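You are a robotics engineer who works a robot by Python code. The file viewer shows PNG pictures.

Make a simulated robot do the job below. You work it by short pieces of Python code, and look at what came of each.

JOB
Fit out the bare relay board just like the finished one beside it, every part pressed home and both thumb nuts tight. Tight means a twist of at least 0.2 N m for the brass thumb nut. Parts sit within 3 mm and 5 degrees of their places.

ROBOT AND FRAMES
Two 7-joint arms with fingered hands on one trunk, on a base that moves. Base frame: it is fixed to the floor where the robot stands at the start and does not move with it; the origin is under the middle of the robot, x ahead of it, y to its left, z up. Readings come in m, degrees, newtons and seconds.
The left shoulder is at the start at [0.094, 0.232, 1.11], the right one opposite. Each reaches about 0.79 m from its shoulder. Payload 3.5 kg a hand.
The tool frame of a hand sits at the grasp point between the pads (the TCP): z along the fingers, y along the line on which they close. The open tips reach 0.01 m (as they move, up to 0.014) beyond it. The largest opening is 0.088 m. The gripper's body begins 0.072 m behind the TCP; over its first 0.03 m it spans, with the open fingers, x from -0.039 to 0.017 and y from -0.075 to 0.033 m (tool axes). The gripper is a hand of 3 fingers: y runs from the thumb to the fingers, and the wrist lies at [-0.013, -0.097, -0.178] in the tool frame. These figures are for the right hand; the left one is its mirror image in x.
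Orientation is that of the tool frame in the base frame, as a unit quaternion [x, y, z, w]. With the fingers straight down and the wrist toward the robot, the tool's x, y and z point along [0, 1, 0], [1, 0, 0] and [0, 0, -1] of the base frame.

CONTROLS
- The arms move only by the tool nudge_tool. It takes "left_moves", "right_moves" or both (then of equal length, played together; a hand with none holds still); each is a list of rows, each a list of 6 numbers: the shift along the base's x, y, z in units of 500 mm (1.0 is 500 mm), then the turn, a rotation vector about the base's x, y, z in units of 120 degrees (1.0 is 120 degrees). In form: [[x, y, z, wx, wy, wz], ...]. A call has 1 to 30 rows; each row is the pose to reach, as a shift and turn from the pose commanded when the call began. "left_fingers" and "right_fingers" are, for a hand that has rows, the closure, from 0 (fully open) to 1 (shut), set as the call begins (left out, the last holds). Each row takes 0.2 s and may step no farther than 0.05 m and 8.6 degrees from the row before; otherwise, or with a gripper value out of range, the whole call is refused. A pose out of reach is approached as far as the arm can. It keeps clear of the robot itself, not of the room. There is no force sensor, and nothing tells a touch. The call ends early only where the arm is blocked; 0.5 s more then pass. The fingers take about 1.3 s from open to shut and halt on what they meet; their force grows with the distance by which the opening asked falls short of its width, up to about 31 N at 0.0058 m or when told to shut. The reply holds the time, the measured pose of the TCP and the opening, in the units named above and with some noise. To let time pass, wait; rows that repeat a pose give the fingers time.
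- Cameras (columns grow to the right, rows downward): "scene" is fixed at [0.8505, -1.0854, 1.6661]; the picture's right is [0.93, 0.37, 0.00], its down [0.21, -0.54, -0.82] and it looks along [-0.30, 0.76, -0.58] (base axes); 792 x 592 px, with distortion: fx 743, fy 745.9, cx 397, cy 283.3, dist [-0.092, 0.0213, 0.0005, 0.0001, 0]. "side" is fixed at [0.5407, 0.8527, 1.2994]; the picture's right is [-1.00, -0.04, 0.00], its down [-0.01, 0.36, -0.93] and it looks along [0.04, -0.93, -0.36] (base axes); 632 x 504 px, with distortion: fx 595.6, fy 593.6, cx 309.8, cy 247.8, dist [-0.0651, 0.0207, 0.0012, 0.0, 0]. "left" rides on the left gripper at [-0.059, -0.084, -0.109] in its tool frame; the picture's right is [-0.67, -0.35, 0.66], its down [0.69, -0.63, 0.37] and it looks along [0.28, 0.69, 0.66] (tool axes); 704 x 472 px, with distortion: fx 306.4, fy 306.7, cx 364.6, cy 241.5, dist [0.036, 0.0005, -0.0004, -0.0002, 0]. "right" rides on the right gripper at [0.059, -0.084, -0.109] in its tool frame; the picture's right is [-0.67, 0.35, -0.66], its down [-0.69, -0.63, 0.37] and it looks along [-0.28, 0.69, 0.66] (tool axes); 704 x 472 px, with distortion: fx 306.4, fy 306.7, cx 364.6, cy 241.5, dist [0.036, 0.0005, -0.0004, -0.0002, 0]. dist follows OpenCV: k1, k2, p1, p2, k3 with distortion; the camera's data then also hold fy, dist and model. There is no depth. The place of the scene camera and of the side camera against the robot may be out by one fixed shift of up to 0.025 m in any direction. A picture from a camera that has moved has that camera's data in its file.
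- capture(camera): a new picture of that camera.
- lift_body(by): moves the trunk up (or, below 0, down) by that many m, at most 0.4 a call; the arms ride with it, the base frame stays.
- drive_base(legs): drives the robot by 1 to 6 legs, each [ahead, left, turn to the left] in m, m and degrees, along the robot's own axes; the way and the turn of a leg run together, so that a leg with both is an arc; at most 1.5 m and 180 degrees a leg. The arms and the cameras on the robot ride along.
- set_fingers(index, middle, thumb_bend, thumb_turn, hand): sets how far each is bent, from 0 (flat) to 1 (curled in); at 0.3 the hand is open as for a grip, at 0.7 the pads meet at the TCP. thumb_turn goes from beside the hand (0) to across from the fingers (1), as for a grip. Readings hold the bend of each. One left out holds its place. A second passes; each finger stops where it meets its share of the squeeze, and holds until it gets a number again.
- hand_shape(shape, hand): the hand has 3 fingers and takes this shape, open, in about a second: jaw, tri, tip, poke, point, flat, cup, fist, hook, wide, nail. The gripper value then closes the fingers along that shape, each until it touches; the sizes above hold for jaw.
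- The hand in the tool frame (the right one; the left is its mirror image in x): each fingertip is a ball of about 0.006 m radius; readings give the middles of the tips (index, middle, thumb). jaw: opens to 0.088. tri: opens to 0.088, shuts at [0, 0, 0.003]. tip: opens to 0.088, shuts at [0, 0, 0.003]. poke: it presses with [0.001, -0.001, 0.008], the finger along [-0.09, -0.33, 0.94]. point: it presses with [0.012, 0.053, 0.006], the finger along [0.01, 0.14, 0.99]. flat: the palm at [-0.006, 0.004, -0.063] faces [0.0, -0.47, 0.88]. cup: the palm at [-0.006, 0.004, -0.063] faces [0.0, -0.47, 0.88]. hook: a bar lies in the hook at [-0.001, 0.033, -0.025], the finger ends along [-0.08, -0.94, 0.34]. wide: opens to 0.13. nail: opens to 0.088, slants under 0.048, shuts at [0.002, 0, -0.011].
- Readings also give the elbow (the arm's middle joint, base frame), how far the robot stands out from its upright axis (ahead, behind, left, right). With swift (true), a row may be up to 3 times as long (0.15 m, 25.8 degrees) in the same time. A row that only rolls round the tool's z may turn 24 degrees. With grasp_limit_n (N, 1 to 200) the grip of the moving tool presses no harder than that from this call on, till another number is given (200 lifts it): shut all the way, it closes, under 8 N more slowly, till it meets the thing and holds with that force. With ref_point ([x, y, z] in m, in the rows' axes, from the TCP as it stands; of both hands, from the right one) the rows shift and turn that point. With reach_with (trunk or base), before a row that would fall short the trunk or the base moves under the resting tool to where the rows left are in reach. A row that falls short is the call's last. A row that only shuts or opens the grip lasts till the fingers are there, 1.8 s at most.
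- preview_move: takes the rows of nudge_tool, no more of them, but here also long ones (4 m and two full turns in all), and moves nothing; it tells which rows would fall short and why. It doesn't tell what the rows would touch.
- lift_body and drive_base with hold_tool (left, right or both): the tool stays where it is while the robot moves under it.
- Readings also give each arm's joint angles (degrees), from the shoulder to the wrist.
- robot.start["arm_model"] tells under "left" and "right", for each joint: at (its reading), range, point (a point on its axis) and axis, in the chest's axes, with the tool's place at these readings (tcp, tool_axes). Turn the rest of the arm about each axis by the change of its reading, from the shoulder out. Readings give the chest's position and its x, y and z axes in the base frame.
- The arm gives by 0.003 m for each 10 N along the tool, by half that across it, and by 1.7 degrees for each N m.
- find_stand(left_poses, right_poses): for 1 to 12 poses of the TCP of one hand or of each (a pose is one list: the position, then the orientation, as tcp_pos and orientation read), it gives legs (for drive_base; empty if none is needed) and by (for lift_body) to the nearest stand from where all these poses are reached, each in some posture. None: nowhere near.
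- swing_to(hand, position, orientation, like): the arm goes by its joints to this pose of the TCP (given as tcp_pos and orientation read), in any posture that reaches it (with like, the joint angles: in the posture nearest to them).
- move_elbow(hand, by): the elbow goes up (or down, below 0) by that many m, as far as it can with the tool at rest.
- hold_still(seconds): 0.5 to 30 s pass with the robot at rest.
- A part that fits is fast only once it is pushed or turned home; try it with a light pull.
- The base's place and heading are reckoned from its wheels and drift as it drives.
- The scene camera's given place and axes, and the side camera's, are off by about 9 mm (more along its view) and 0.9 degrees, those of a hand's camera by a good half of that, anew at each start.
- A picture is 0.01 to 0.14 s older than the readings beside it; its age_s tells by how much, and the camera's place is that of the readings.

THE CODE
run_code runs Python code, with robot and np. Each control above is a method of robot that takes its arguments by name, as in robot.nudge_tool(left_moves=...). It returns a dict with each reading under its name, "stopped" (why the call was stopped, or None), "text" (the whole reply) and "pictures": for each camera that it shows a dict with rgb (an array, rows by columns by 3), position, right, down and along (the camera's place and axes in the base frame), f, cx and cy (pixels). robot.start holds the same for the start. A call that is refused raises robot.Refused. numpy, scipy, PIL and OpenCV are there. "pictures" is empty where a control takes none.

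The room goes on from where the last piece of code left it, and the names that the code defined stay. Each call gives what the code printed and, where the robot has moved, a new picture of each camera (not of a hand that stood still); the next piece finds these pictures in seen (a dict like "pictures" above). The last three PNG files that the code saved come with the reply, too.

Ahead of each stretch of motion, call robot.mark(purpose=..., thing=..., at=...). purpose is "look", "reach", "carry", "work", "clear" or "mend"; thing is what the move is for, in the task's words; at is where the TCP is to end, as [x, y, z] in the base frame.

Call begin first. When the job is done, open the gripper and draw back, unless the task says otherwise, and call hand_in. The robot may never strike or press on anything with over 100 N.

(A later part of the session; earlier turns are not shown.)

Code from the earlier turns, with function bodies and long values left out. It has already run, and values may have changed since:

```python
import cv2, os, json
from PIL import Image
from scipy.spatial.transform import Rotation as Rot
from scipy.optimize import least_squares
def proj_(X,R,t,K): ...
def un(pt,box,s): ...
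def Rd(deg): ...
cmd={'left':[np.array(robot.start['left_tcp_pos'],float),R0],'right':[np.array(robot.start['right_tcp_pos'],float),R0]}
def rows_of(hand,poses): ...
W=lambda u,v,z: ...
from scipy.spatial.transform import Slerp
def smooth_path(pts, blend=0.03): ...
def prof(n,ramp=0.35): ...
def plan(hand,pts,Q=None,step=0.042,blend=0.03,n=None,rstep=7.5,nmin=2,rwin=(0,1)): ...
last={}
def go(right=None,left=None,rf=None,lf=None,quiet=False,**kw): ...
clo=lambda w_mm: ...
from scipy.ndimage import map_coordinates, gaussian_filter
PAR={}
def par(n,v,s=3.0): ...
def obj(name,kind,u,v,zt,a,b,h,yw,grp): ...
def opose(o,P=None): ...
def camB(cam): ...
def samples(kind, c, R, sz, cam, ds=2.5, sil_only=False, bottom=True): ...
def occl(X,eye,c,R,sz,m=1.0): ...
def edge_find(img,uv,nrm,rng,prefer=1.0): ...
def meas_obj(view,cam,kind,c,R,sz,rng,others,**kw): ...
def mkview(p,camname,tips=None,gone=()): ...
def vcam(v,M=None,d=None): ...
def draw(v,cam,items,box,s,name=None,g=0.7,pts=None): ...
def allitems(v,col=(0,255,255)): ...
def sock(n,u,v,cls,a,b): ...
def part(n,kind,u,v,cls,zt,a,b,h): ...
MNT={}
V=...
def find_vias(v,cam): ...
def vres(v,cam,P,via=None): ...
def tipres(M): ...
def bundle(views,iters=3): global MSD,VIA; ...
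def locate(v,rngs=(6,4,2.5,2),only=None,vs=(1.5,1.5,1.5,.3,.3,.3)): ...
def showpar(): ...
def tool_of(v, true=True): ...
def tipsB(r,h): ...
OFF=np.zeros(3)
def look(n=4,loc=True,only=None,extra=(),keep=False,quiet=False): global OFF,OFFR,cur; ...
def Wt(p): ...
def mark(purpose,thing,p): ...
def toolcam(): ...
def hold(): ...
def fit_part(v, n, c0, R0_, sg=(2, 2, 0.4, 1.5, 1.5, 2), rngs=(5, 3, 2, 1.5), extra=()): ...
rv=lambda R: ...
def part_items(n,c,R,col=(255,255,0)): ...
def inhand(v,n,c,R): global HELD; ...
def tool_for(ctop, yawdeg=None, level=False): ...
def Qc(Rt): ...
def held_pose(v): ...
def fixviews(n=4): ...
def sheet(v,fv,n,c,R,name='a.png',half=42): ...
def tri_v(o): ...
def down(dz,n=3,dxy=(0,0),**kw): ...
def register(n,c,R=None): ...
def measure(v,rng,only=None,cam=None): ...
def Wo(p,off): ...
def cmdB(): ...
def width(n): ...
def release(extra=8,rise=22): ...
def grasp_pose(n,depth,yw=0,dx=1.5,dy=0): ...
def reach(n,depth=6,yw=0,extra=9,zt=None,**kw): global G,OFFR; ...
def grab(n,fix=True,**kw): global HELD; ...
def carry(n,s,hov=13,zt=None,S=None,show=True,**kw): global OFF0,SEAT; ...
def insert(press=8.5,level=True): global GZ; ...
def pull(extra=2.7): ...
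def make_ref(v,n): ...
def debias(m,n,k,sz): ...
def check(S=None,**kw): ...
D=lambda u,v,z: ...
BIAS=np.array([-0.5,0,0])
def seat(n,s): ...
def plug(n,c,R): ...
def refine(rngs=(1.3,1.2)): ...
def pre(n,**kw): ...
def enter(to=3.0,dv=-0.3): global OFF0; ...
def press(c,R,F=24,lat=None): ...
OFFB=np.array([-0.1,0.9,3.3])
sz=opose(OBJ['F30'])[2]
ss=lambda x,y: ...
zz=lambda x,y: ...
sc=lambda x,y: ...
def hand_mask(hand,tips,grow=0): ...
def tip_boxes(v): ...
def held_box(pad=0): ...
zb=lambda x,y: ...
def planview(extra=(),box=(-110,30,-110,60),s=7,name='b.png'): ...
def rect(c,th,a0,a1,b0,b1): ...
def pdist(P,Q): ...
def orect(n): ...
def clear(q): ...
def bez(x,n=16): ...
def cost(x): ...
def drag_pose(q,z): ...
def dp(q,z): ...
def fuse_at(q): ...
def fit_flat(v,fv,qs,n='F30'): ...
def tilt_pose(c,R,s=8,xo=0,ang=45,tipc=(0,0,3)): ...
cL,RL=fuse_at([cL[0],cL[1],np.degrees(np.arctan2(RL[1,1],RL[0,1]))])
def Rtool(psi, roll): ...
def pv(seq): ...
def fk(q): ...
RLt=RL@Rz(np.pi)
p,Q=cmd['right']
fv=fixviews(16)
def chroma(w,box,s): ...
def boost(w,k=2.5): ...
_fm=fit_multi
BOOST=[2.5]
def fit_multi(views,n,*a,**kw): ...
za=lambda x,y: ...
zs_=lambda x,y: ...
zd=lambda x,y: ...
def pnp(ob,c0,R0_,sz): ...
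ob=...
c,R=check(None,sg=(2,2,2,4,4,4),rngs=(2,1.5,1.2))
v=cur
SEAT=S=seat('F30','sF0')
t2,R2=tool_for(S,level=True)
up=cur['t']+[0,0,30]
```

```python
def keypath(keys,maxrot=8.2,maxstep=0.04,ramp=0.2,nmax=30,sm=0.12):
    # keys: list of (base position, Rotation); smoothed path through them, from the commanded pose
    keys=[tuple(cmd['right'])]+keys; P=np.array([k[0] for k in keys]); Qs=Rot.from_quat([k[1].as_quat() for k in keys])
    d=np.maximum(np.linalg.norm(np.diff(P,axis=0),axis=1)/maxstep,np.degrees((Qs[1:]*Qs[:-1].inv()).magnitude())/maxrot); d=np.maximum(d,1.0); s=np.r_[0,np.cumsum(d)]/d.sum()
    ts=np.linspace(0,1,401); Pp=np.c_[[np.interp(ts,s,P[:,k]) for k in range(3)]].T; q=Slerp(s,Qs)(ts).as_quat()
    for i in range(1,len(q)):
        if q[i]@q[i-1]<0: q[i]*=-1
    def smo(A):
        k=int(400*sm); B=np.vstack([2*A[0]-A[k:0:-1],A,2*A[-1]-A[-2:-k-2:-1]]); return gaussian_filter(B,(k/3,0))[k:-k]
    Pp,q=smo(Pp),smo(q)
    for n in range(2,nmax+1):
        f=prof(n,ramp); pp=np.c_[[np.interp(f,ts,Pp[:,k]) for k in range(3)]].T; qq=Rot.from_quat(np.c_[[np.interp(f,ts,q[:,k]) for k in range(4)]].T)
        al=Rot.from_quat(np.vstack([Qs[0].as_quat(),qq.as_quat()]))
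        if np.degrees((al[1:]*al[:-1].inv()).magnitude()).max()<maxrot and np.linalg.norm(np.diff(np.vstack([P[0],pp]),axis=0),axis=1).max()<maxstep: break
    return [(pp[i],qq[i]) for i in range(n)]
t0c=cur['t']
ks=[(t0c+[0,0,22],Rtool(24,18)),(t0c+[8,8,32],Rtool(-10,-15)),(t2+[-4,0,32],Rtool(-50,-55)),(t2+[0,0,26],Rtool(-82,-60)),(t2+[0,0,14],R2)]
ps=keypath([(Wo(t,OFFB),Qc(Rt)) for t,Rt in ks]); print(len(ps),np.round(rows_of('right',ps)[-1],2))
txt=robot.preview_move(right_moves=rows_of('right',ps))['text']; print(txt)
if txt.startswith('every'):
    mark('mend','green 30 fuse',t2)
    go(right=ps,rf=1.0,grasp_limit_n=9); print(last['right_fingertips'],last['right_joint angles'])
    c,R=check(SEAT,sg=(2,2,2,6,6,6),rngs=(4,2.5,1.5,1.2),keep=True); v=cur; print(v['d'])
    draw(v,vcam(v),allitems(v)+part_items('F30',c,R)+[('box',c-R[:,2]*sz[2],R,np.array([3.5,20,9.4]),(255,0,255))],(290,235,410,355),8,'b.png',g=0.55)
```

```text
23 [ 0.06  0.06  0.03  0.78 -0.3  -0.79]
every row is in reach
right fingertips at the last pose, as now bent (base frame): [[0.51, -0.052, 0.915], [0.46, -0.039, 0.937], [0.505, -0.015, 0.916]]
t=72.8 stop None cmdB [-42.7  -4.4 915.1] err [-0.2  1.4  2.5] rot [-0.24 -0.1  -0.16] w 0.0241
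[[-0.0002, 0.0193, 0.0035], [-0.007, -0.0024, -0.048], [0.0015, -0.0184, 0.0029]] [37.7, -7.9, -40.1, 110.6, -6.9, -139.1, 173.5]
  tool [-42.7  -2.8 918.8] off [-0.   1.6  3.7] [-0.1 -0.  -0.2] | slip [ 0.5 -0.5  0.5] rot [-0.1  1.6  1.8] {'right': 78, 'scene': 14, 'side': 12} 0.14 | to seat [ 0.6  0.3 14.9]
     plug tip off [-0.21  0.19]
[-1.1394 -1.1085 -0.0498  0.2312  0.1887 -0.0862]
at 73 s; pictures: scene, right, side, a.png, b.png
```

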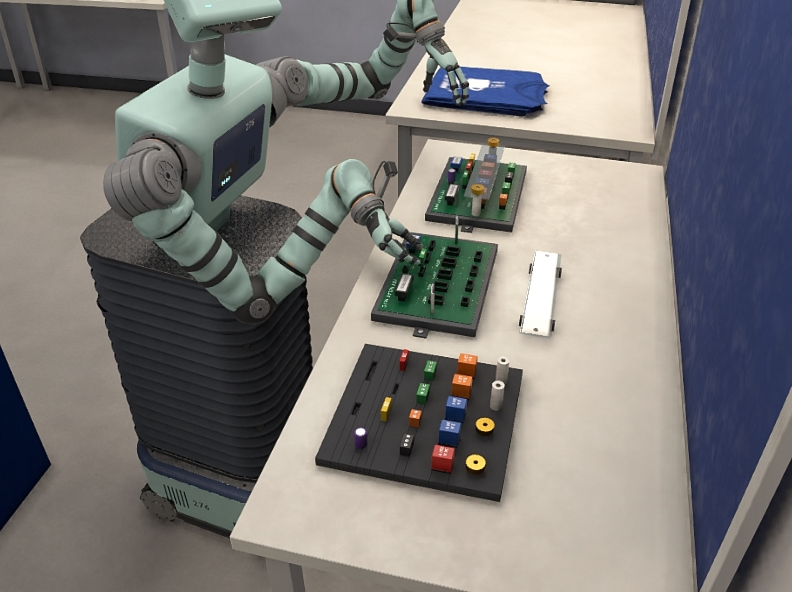

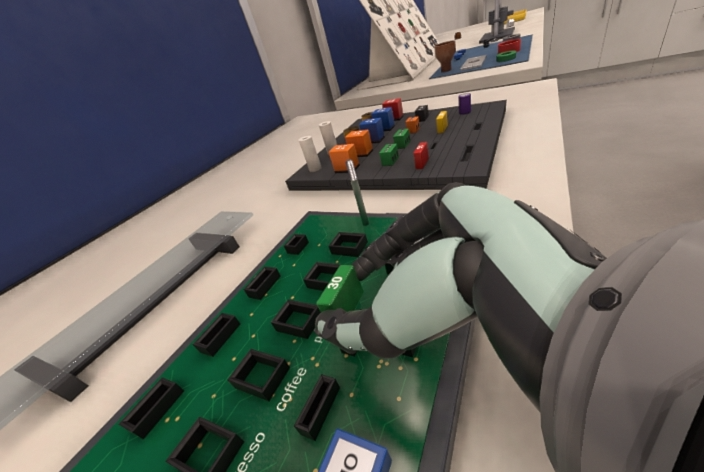

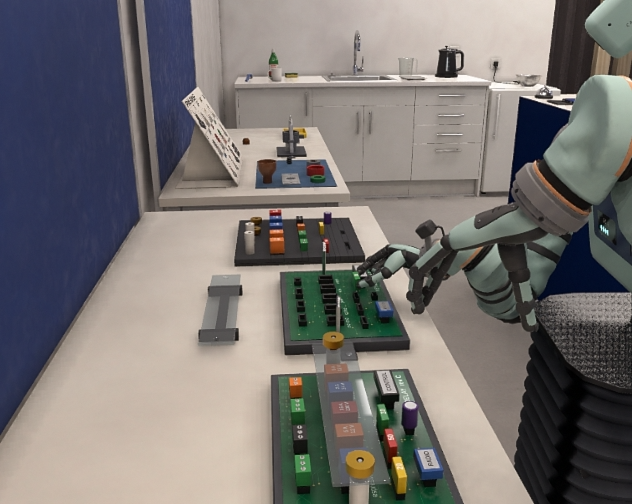

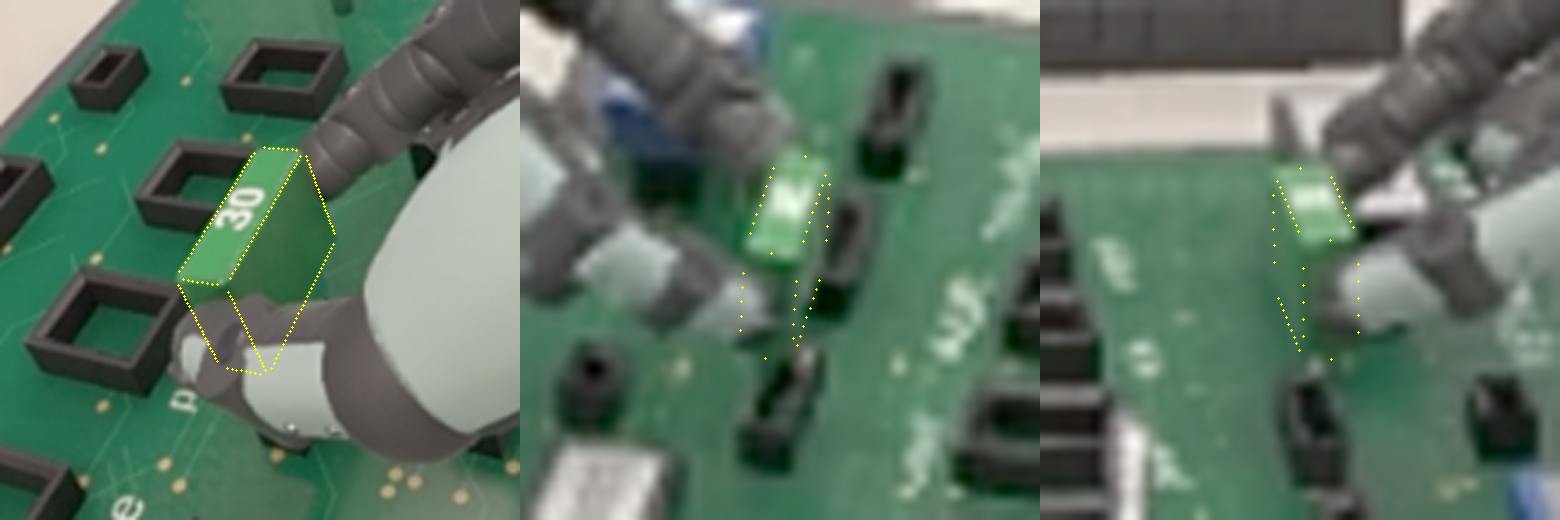

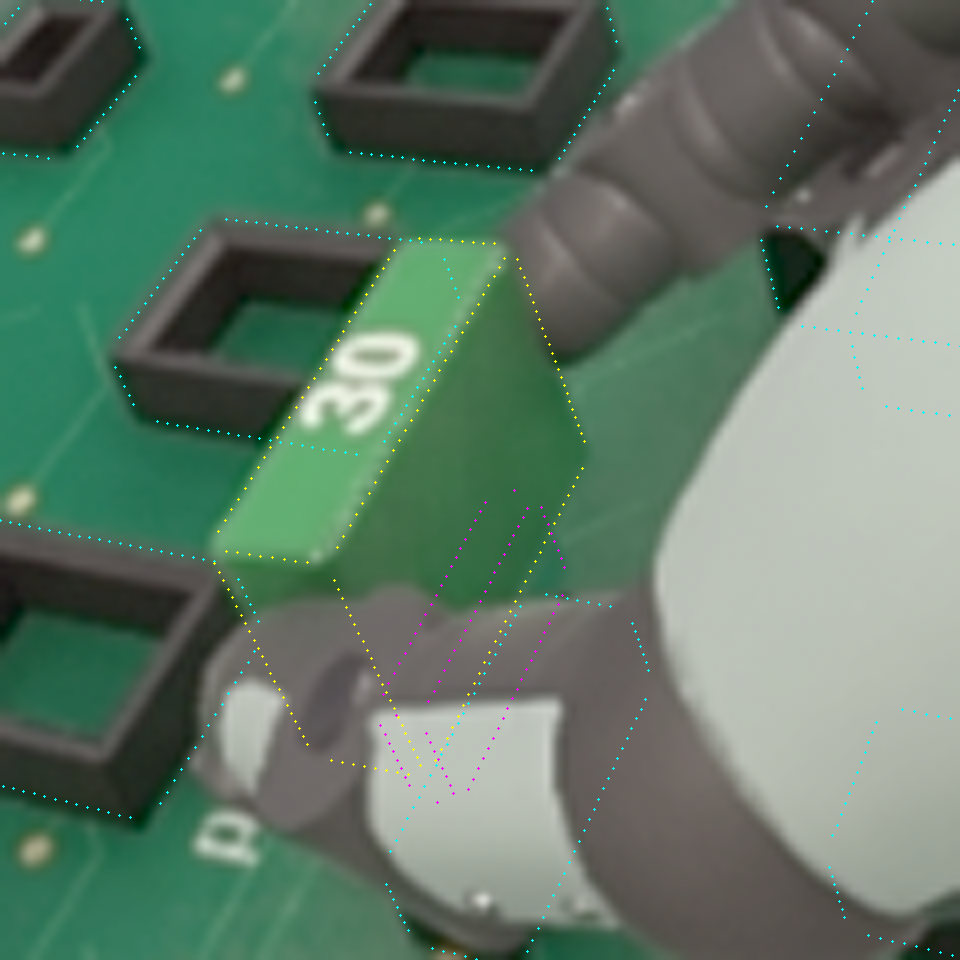

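```python
print(len(V),MNT['right'])
before=np.array([PAR['sF0.u'],PAR['sF0.v'],PAR['zs']]); cam_old=toolcam()
for rng in (1.8,1.3,1.2):
    for vv in V: measure(vv,rng)
    st=bundle(V,2)
print(st); print(MNT['right'],MSD,np.array([PAR['sF0.u'],PAR['sF0.v'],PAR['zs']])-before, tipres(MNT['right']))
for vv in V[5:]: print(np.round(vv['d'],2))
def rebase(cam_old):
    cn=toolcam(); Rr=cn[0].T@cam_old[0]
    HELD['c']=cn[1]+Rr@(HELD['c']-cam_old[1]); HELD['R']=Rr@HELD['R']
rebase(cam_old)
SEAT=seat('F30','sF0')-BIAS
c,R=check(SEAT,sg=(2,2,2,4,4,4),rngs=(2,1.5,1.2)); OFF0=OFF.copy()
print({k:round(float(x),1) for k,x in PAR.items() if k[0] in 'szh' or k[:3] in('tr.','bya','tya')})
```

```text
19 [  6.6616  -0.9974 -11.7783   0.2101   0.2457   0.3872]
[0.21, 0.21, 0.15, 0.15, 0.15, 0.13, 0.11, 0.13, 0.11, 0.15, 0.12, 0.15, 0.15, 0.16, 0.13, 0.14, 0.18, 0.2, 0.13]
[  6.136   -1.0287 -12.1994   0.298    0.2572   0.378 ] [0.1523 0.1391 0.2614 0.0268 0.0264 0.0265] [-0.3191  0.4123 -0.2904] [ 1.      0.6654  0.1651 -1.7299  1.3789  0.4701  0.6694  0.0876  0.405  -0.7126  1.5164 -1.0069]
[-0.48 -0.14  0.1   0.01  0.09  0.05]
[ 0.04  0.11 -0.38  0.03  0.03  0.  ]
[-0.13 -0.06  0.09 -0.06  0.08 -0.05]
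[ 0.55 -0.33  0.58 -0.   -0.09  0.03]
[-0.36 -0.28 -0.15 -0.04  0.03 -0.  ]
[-0.03 -0.34 -0.16 -0.03 -0.02 -0.  ]
[-0.48 -0.11  0.31 -0.04  0.09  0.04]
[ 0.32  0.69  0.17  0.1  -0.07  0.07]
[ 0.04  0.99  0.16  0.08 -0.01  0.  ]
[-0.35  0.05  0.36 -0.    0.06  0.02]
[ 0.34  0.19 -0.32 -0.   -0.1   0.01]
[-0.17 -0.07 -0.45  0.02 -0.01  0.02]
[ 0.73 -0.16 -0.38 -0.   -0.06 -0.05]
[-0.59 -0.19  0.13  0.09  0.11 -0.08]
  tool [-43.3  -3.  918.1] off [-0.6  1.5  3. ] [-0.2 -0.  -0.3] | slip [-0. -0.  0.] rot [-0.1  1.5  1.8] {'right': 79, 'scene': 14, 'side': 15} 0.14 | to seat [ 0.1  0.3 14.9]
     plug tip off [-0.69  0.24]
{'zero': 0.0, 'byaw': 0.2, 'tyaw': 0.2, 'zs': 889.6, 'hs': 8.8, 'zpcb': 880.5, 'sR0.u': 6.2, 'sR0.v': -81.2, 'sR.a': 25.6, 'sR.b': 19.3, 'sR1.u': 6.0, 'sR1.v': -42.2, 'sR2.u': 5.8, 'sR2.v': -3.2, 'sR3.u': 5.7, 'sR3.v': 35.7, 'sR4.u': 5.6, 'sR4.v': 74.8, 'sT0.u': 56.4, 'sT0.v': -75.1, 'sT2.a': 12.6, 'sT2.b': 17.1, 'sT1.u': 56.3, 'sT1.v': -27.1, 'sT3.a': 12.4, 'sT3.b': 25.6, 'sT2.u': 55.9, 'sT2.v': 21.0, 'sT3.u': 55.7, 'sT3.v': 69.0, 'sF0.u': -37.2, 'sF0.v': -3.3, 'sF.a': 8.6, 'sF.b': 25.4, 'sF1.u': -37.3, 'sF1.v': 40.8, 'sF2.u': -37.5, 'sF2.v': 84.7, 'sCTL.u': -54.1, 'sCTL.v': -71.4, 'sCTL.a': 11.5, 'sCTL.b': 47.5, 'sCAP.u': -68.2, 'sCAP.v': -5.8, 'sCAP.a': 9.9, 'sCAP.b': 12.8, 'sRAD.u': -70.5, 'sRAD.v': 68.5, 'sRAD.a': 11.7, 'sRAD.b': 27.3, 'tr.u': 44.8, 'tr.v': -338.0, 'tr.z': 876.0, 'tr.a': 259.8, 'tr.b': 249.7, 'tr.h': 14.0, 'studm.u': 6.2, 'studm.v': -116.4, 'stud.z': 941.9, 'stud.d': 5.8, 'stud.h': 61.0, 'studp.u': 5.3, 'studp.v': 109.9}
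at 73 s; pictures: a.png
```

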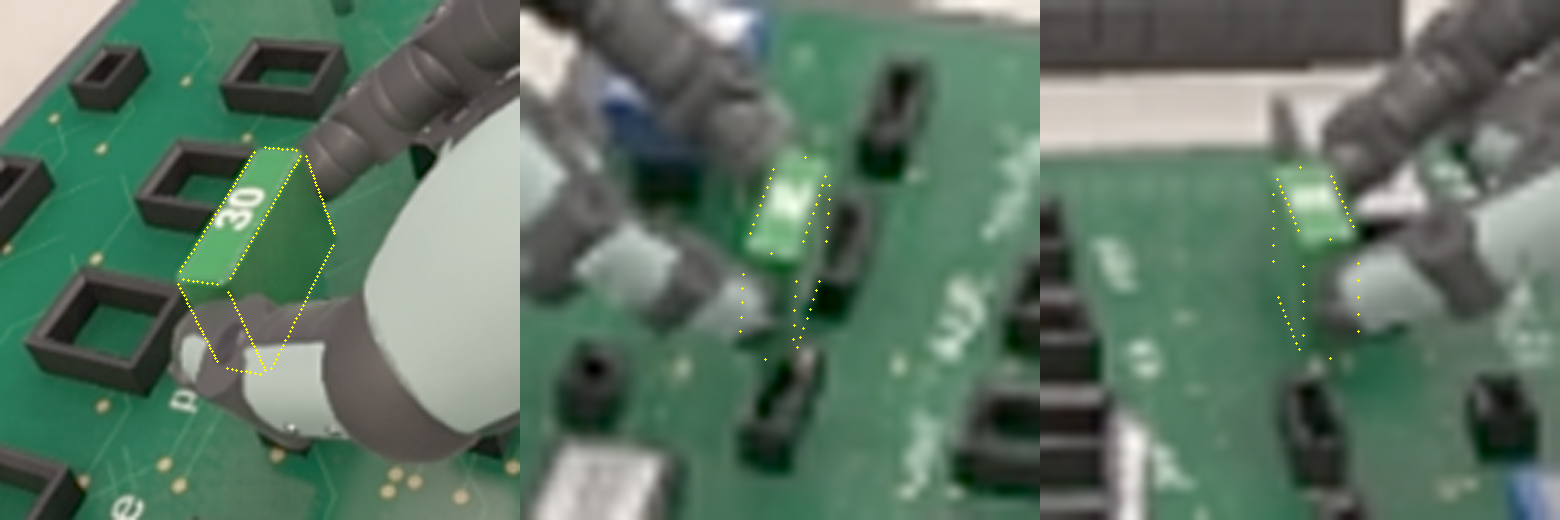

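```python
t,Rt=tool_for(SEAT,level=True); Rh=cur['Rt']
Rt=Rot.from_rotvec(Rot.from_matrix(Rt@Rh.T).as_rotvec()*[0.5,0.6,0.8]).as_matrix()@Rh; t=SEAT-Rt@HELD['c']; g=t-OFF0
ps=plan('right',[W(*(g+[0,0,10.5]))],Qc(Rt),n=2); Q=ps[-1][1]
ps+=[(W(*(g+[0,0,z])),Q) for z in(8.7,7,5.3,3.8)]
txt=robot.preview_move(right_moves=rows_of('right',ps+[(W(*(g+[0,0,-7])),Q)]))['text']; print(txt)
if txt.startswith('every'):
    mark('mend','green 30 fuse',t); go(right=ps); print(last['right_fingertips'],last['right_joint angles'])
    c,R=check(SEAT,sg=(2,2,2,5,5,5)); print('push %.0f N'%((OFF[2]-OFF0[2])/0.3))
    v=cur; draw(v,vcam(v),part_items('F30',c,R),(290,235,410,355),8,'b.png',g=0.55)
```

```text
every row is in reach
right fingertips at the last pose, as now bent (base frame): [[0.51, -0.053, 0.894], [0.46, -0.038, 0.914], [0.506, -0.016, 0.895]]
t=74.5 stop None cmdB [-42.7  -4.6 903.9] err [-0.8  2.4  3.1] rot [-0.13 -0.05  0.01] w 0.0247
[[-0.0001, 0.0192, 0.004], [-0.0066, -0.0024, -0.0461], [0.0026, -0.018, 0.0018]] [35.7, -8.4, -40.5, 109.1, -11.1, -135.5, 173.5]
  tool [-44.1  -2.7 907.6] off [-1.3  1.9  3.7] [-0.1  0.  -0. ] | slip [-0.4 -0.4  2. ] rot [ 1.  -3.3  0.3] {'right': 73, 'scene': 16, 'side': 20} 0.11 | to seat [-1.2  0.1  6.5]
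     plug tip off [0.53 0.59]
push 2 N
at 74 s; pictures: scene, right, side, a.png, b.png
```

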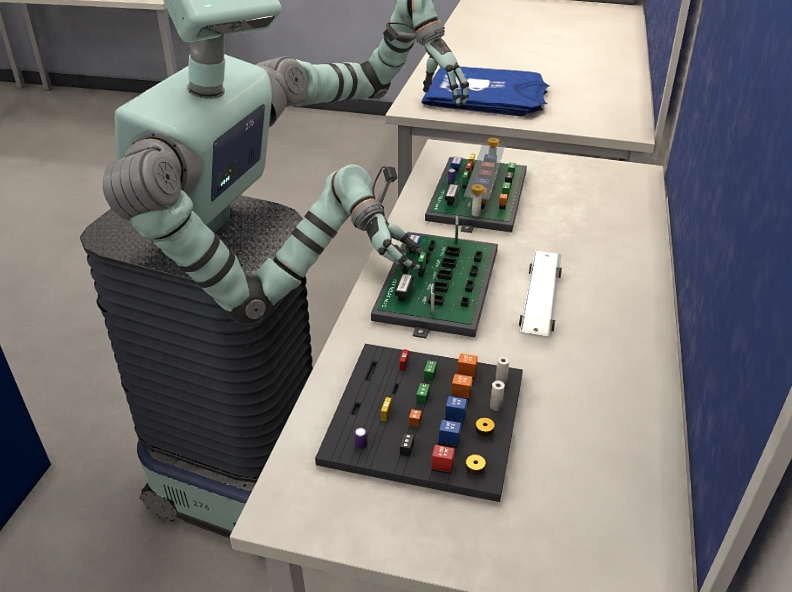

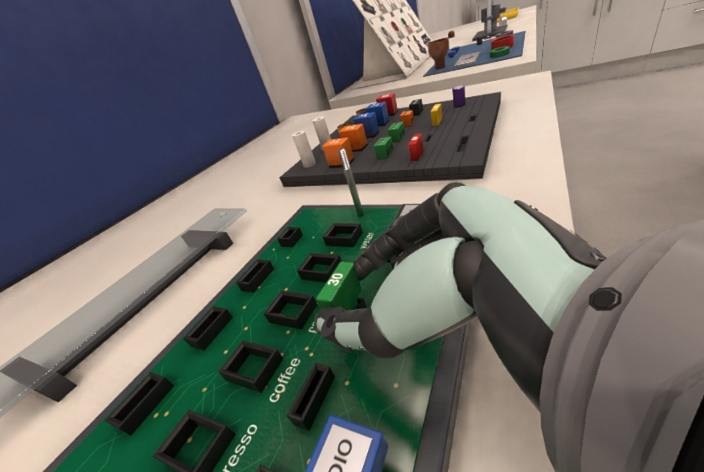

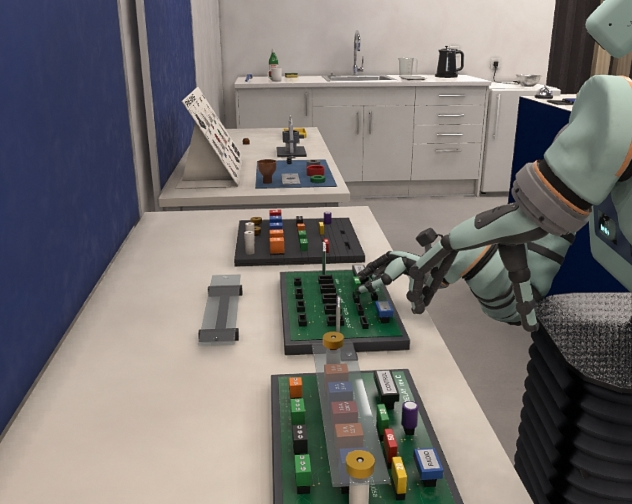

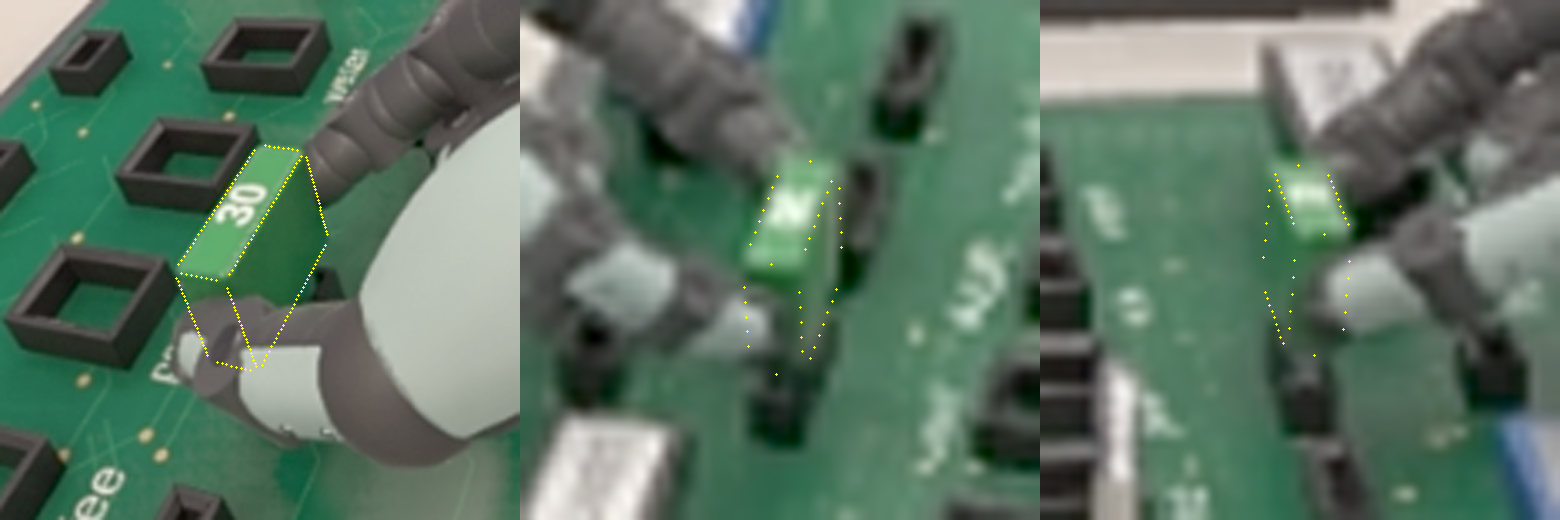

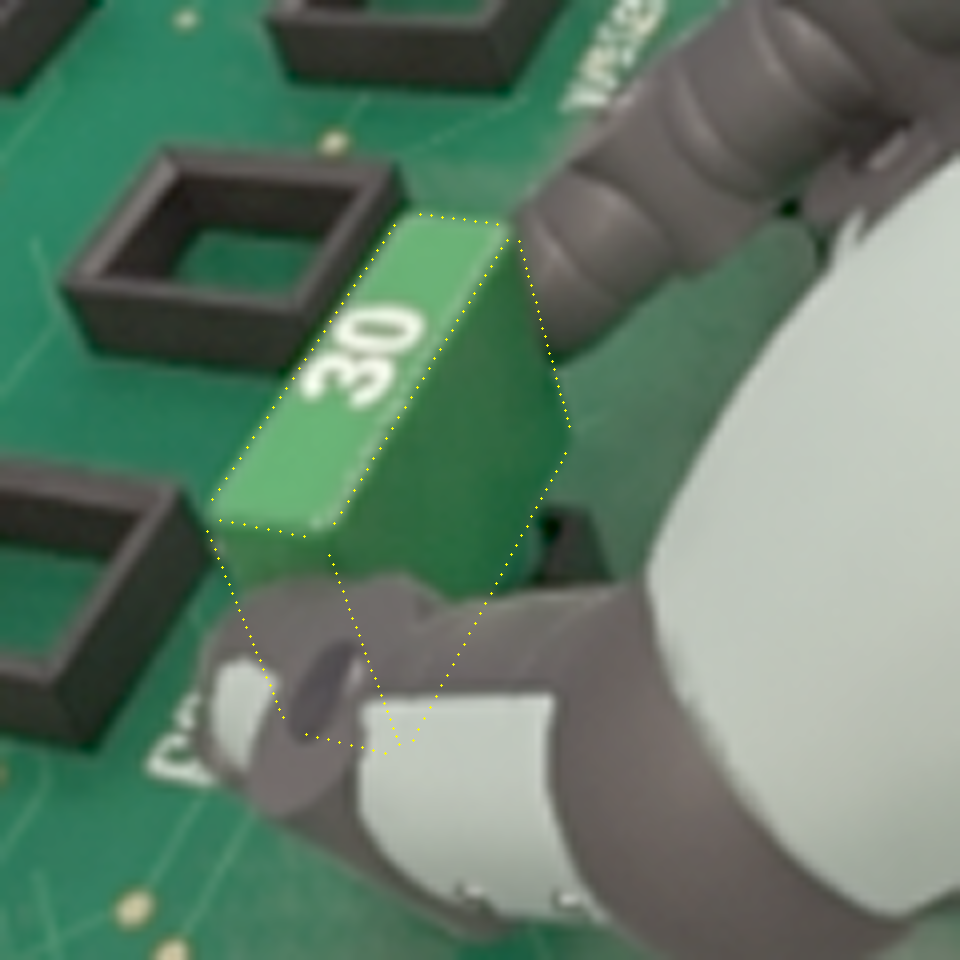

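```python
p,Q=cmd['right']
go(right=[(p+D(.8,-.2,0),Q),(p+D(1.5,-.4,-.5),Q),(p+D(1.7,-.4,-1.3),Q)],rf=1.0,grasp_limit_n=12); print(last['right_fingertips'])
c,R=check(SEAT,sg=(2,2,2,5,5,5)); print('push %.0f N'%((OFF[2]-OFF0[2])/0.3))
v=cur; print('tips in fuse frame',(v['t']+v['tips']@v['Rt'].T-c)@R); draw(v,vcam(v),part_items('F30',c,R),(290,235,410,355),8,'b.png',g=0.55);
```

```text
t=75.4 stop None cmdB [-41.   -5.  902.6] err [-2.3  0.7  4.4] rot [-0.13 -0.21  0.02] w 0.0239
[[-0.0011, 0.018, 0.0035], [-0.0071, -0.0019, -0.0489], [0.0018, -0.017, 0.0025]]
  tool [-42.7  -3.5 906.8] off [-1.7  1.5  4.2] [-0.1 -0.  -0. ] | slip [-0.3  0.   0.2] rot [ 2.2 -1.3  0.1] {'right': 75, 'scene': 16, 'side': 17} 0.12 | to seat [-0.1 -0.7  5.9]
     plug tip off [0.6  0.45]
push 4 N
tips in fuse frame [[ -2.9755 -17.9116 -11.2149]
 [-51.0733   2.4613   9.9823]
 [ -2.7957  17.2027 -10.0463]]
at 75 s; pictures: scene, side, a.png, b.png
```

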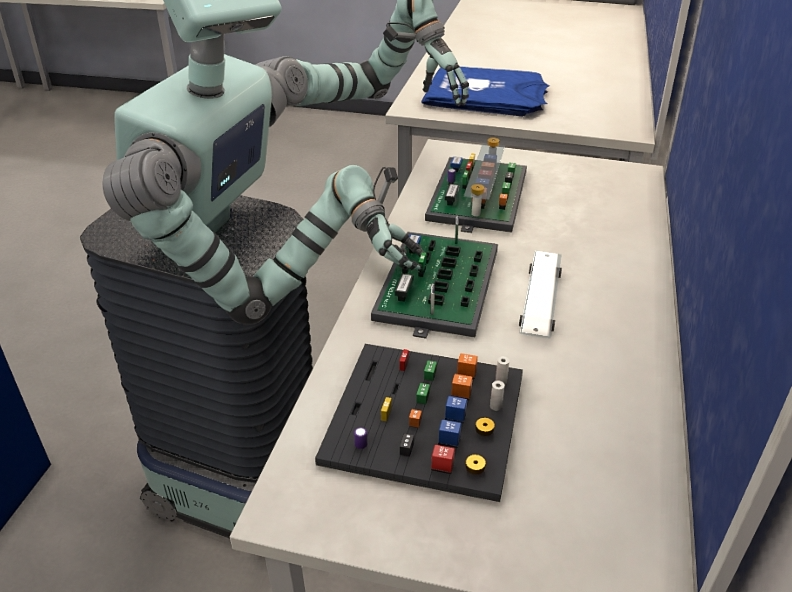

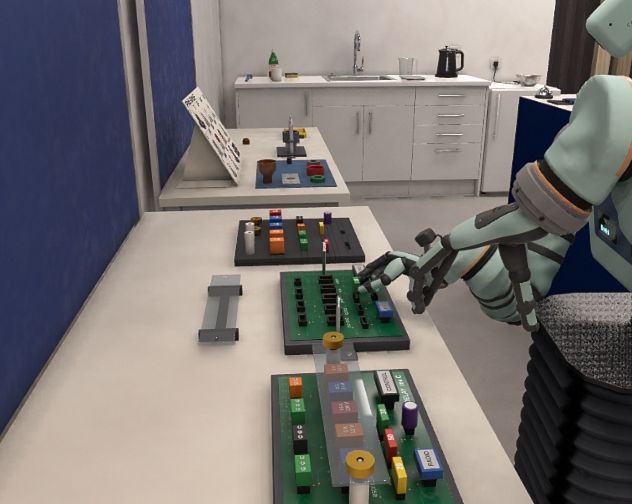

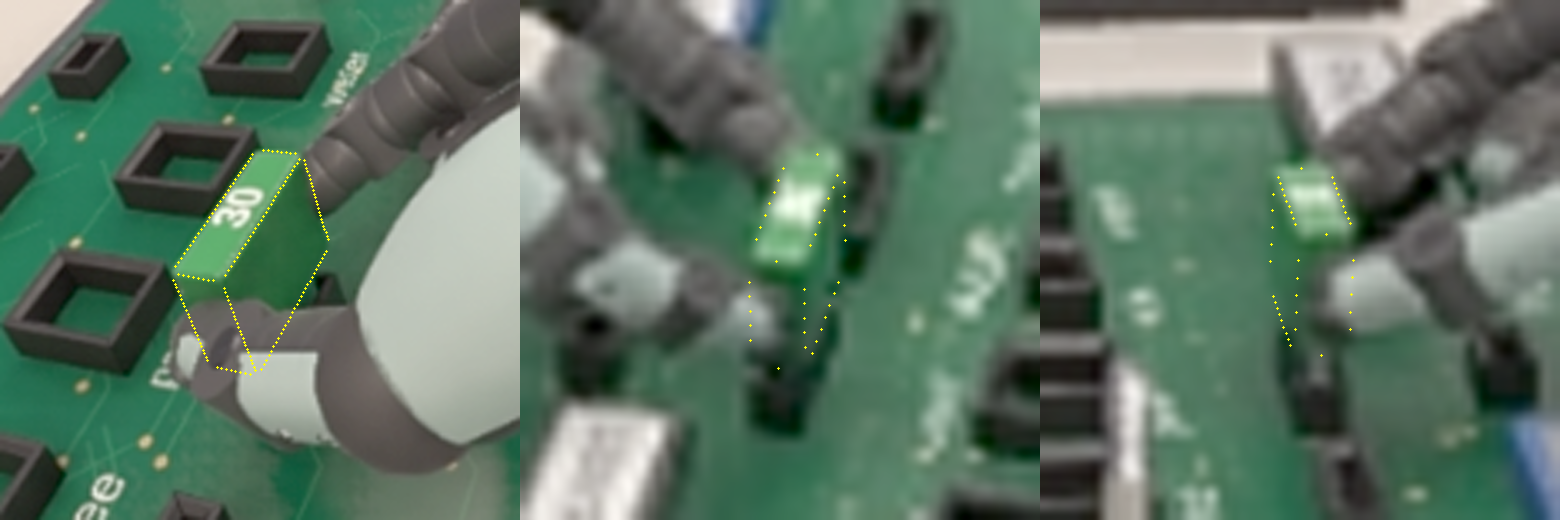

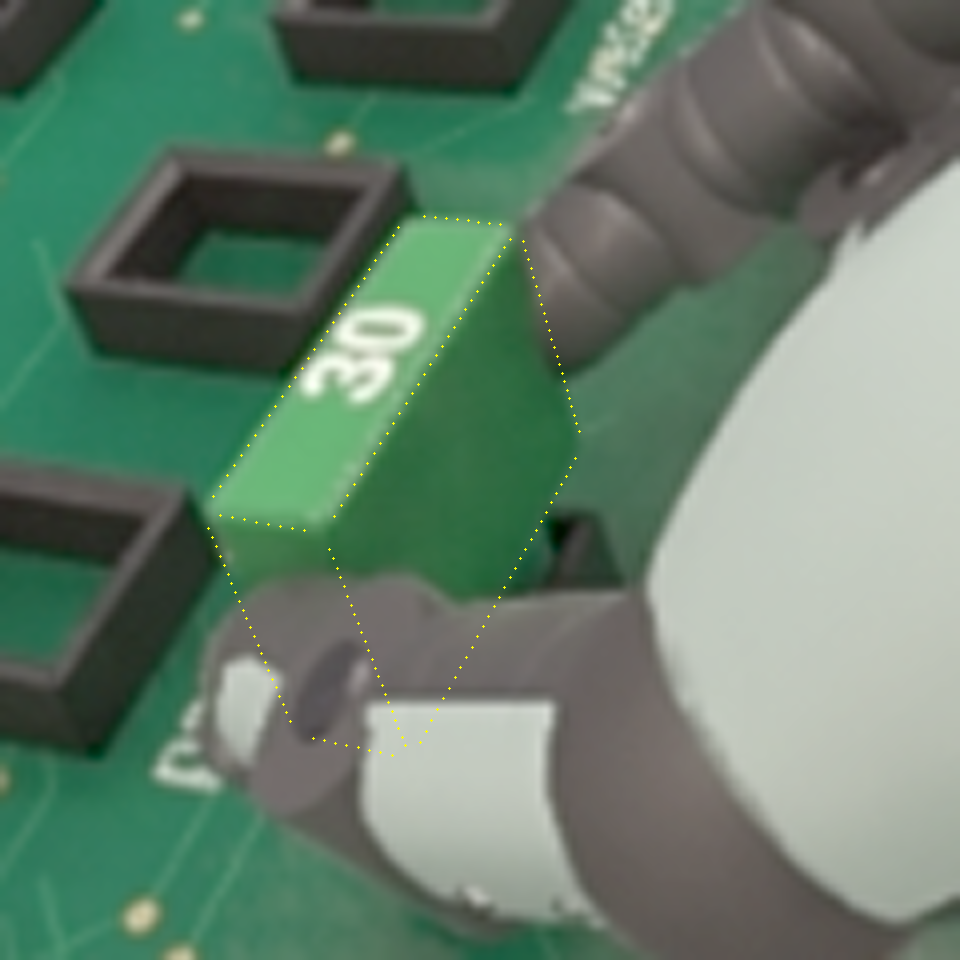

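```python
p,Q=cmd['right']
go(right=[(p+D(.3,.5,-.3),Q),(p+D(.8,.9,-1.7),Q),(p+D(1.4,1.0,-3.2),Q)],rf=1.0,grasp_limit_n=20); print(last['right_fingertips'])
c,R=check(SEAT,sg=(2,2,2,5,5,5)); print('push %.0f N'%((OFF[2]-OFF0[2])/0.2))
v=cur; print('tips in fuse frame',(v['t']+v['tips']@v['Rt'].T-c)@R); draw(v,vcam(v),part_items('F30',c,R),(290,235,410,355),8,'b.png',g=0.55);
```

```text
t=76.3 stop None cmdB [-39.6  -4.  899.4] err [-2.4  0.8  5.9] rot [-0.18 -0.21 -0.14] w 0.0217
[[-0.001, 0.0186, 0.004], [-0.0075, -0.0019, -0.0479], [0.0021, -0.0162, 0.0021]]
  tool [-41.8  -3.1 905.2] off [-2.2  0.9  5.8] [-0.1 -0.1 -0.1] | slip [ 0.5 -1.4  1.2] rot [ 4.8  1.4 -0.3] {'right': 78, 'scene': 18, 'side': 21} 0.14 | to seat [ 1.2 -1.7  5.5]
     plug tip off [0.5 0.8]
push 14 N
tips in fuse frame [[ -2.2553 -17.7109 -11.8965]
 [-51.2541   3.7654   5.2499]
 [ -3.0221  17.2697 -11.7195]]
at 76 s; pictures: scene, side, a.png, b.png
```

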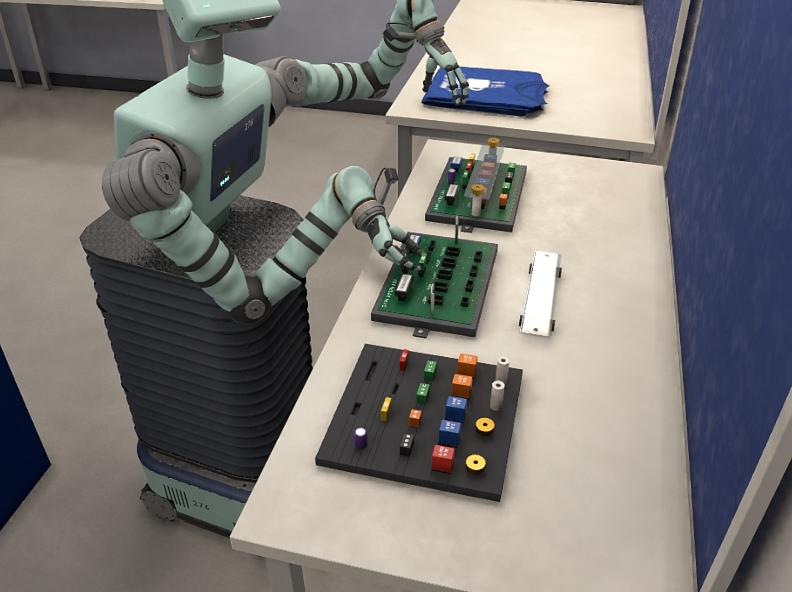

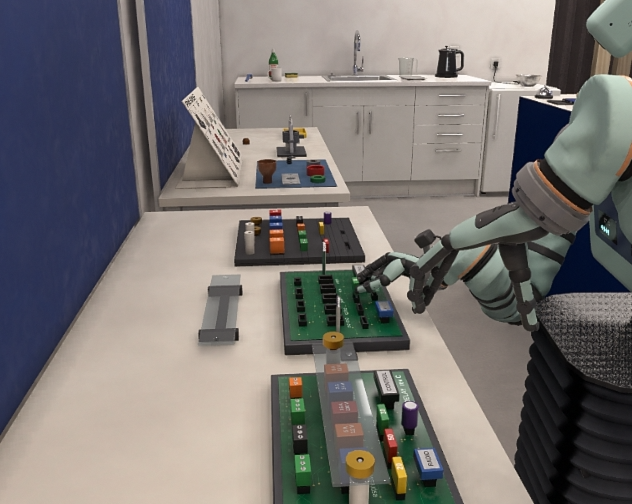

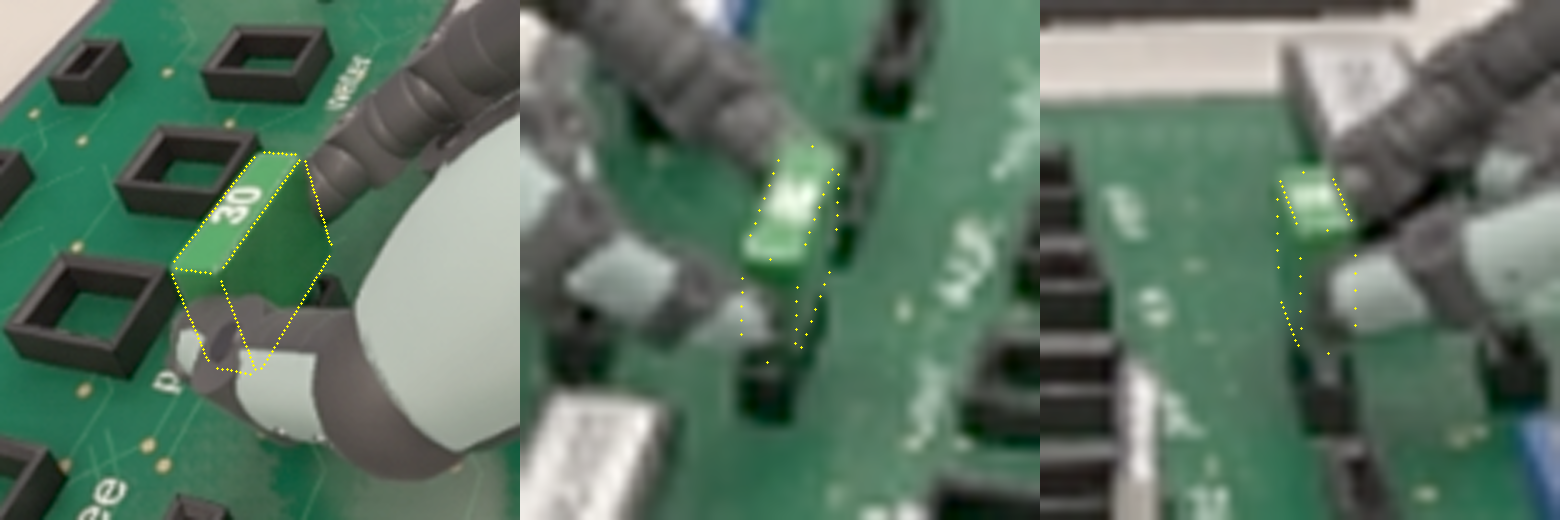

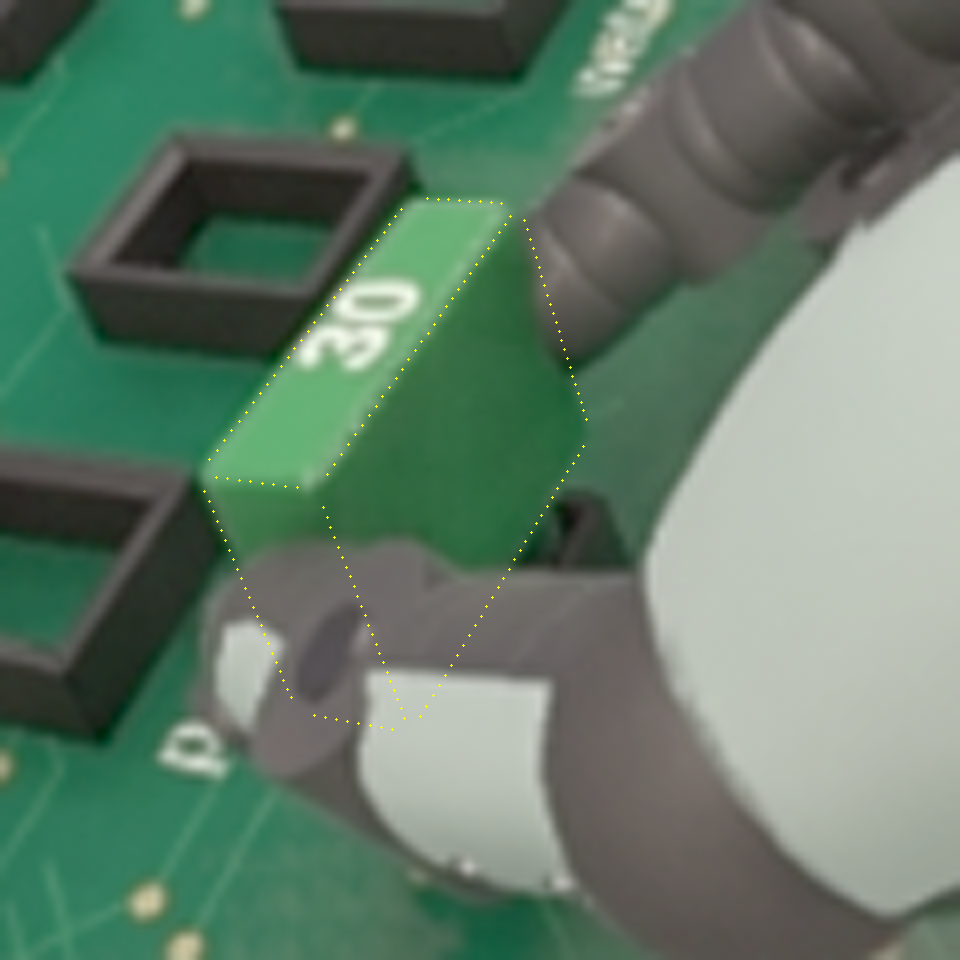

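```python
p,Q=cmd['right']
go(right=[(p+D(-.8,-.3,2.5),Q),(p+D(-1.8,-.6,5),Q),(p+D(-2.4,-.8,6.6),Q)],rf=1.0,grasp_limit_n=16); print(last['right_fingertips'])
HELD['c']=HELD['c']+cur['Rt'].T@np.array([0,0.8,-2.])
c,R=check(SEAT,sg=(2,2,2,5,5,5)); print('push %.0f N'%((OFF[2]-OFF0[2])/0.2))
v=cur; print('tips in fuse frame',(v['t']+v['tips']@v['Rt'].T-c)@R); draw(v,vcam(v),part_items('F30',c,R),(290,235,410,355),8,'b.png',g=0.55);
```

```text
t=77.3 stop None cmdB [-42.   -4.8 906. ] err [-1.4  1.4  3.3] rot [-0.12  0.05  0.02] w 0.0214
[[0.0001, 0.0172, 0.0025], [-0.007, -0.0003, -0.0508], [-0.0012, -0.018, 0.0021]]
  tool [-42.4  -3.3 908.9] off [-0.3  1.5  2.9] [-0.1  0.1 -0. ] | slip [-1.3  2.6 -0.9] rot [-2.4 -1.6  1.5] {'right': 76, 'scene': 11, 'side': 19} 0.13 | to seat [-0.6  1.5  6.3]
     plug tip off [0.29 0.22]
push -0 N
tips in fuse frame [[ -2.8919 -18.1728  -9.3837]
 [-51.6801  -0.7115  13.252 ]
 [ -3.4919  17.0482  -9.2831]]
at 77 s; pictures: scene, right, side, a.png, b.png
```

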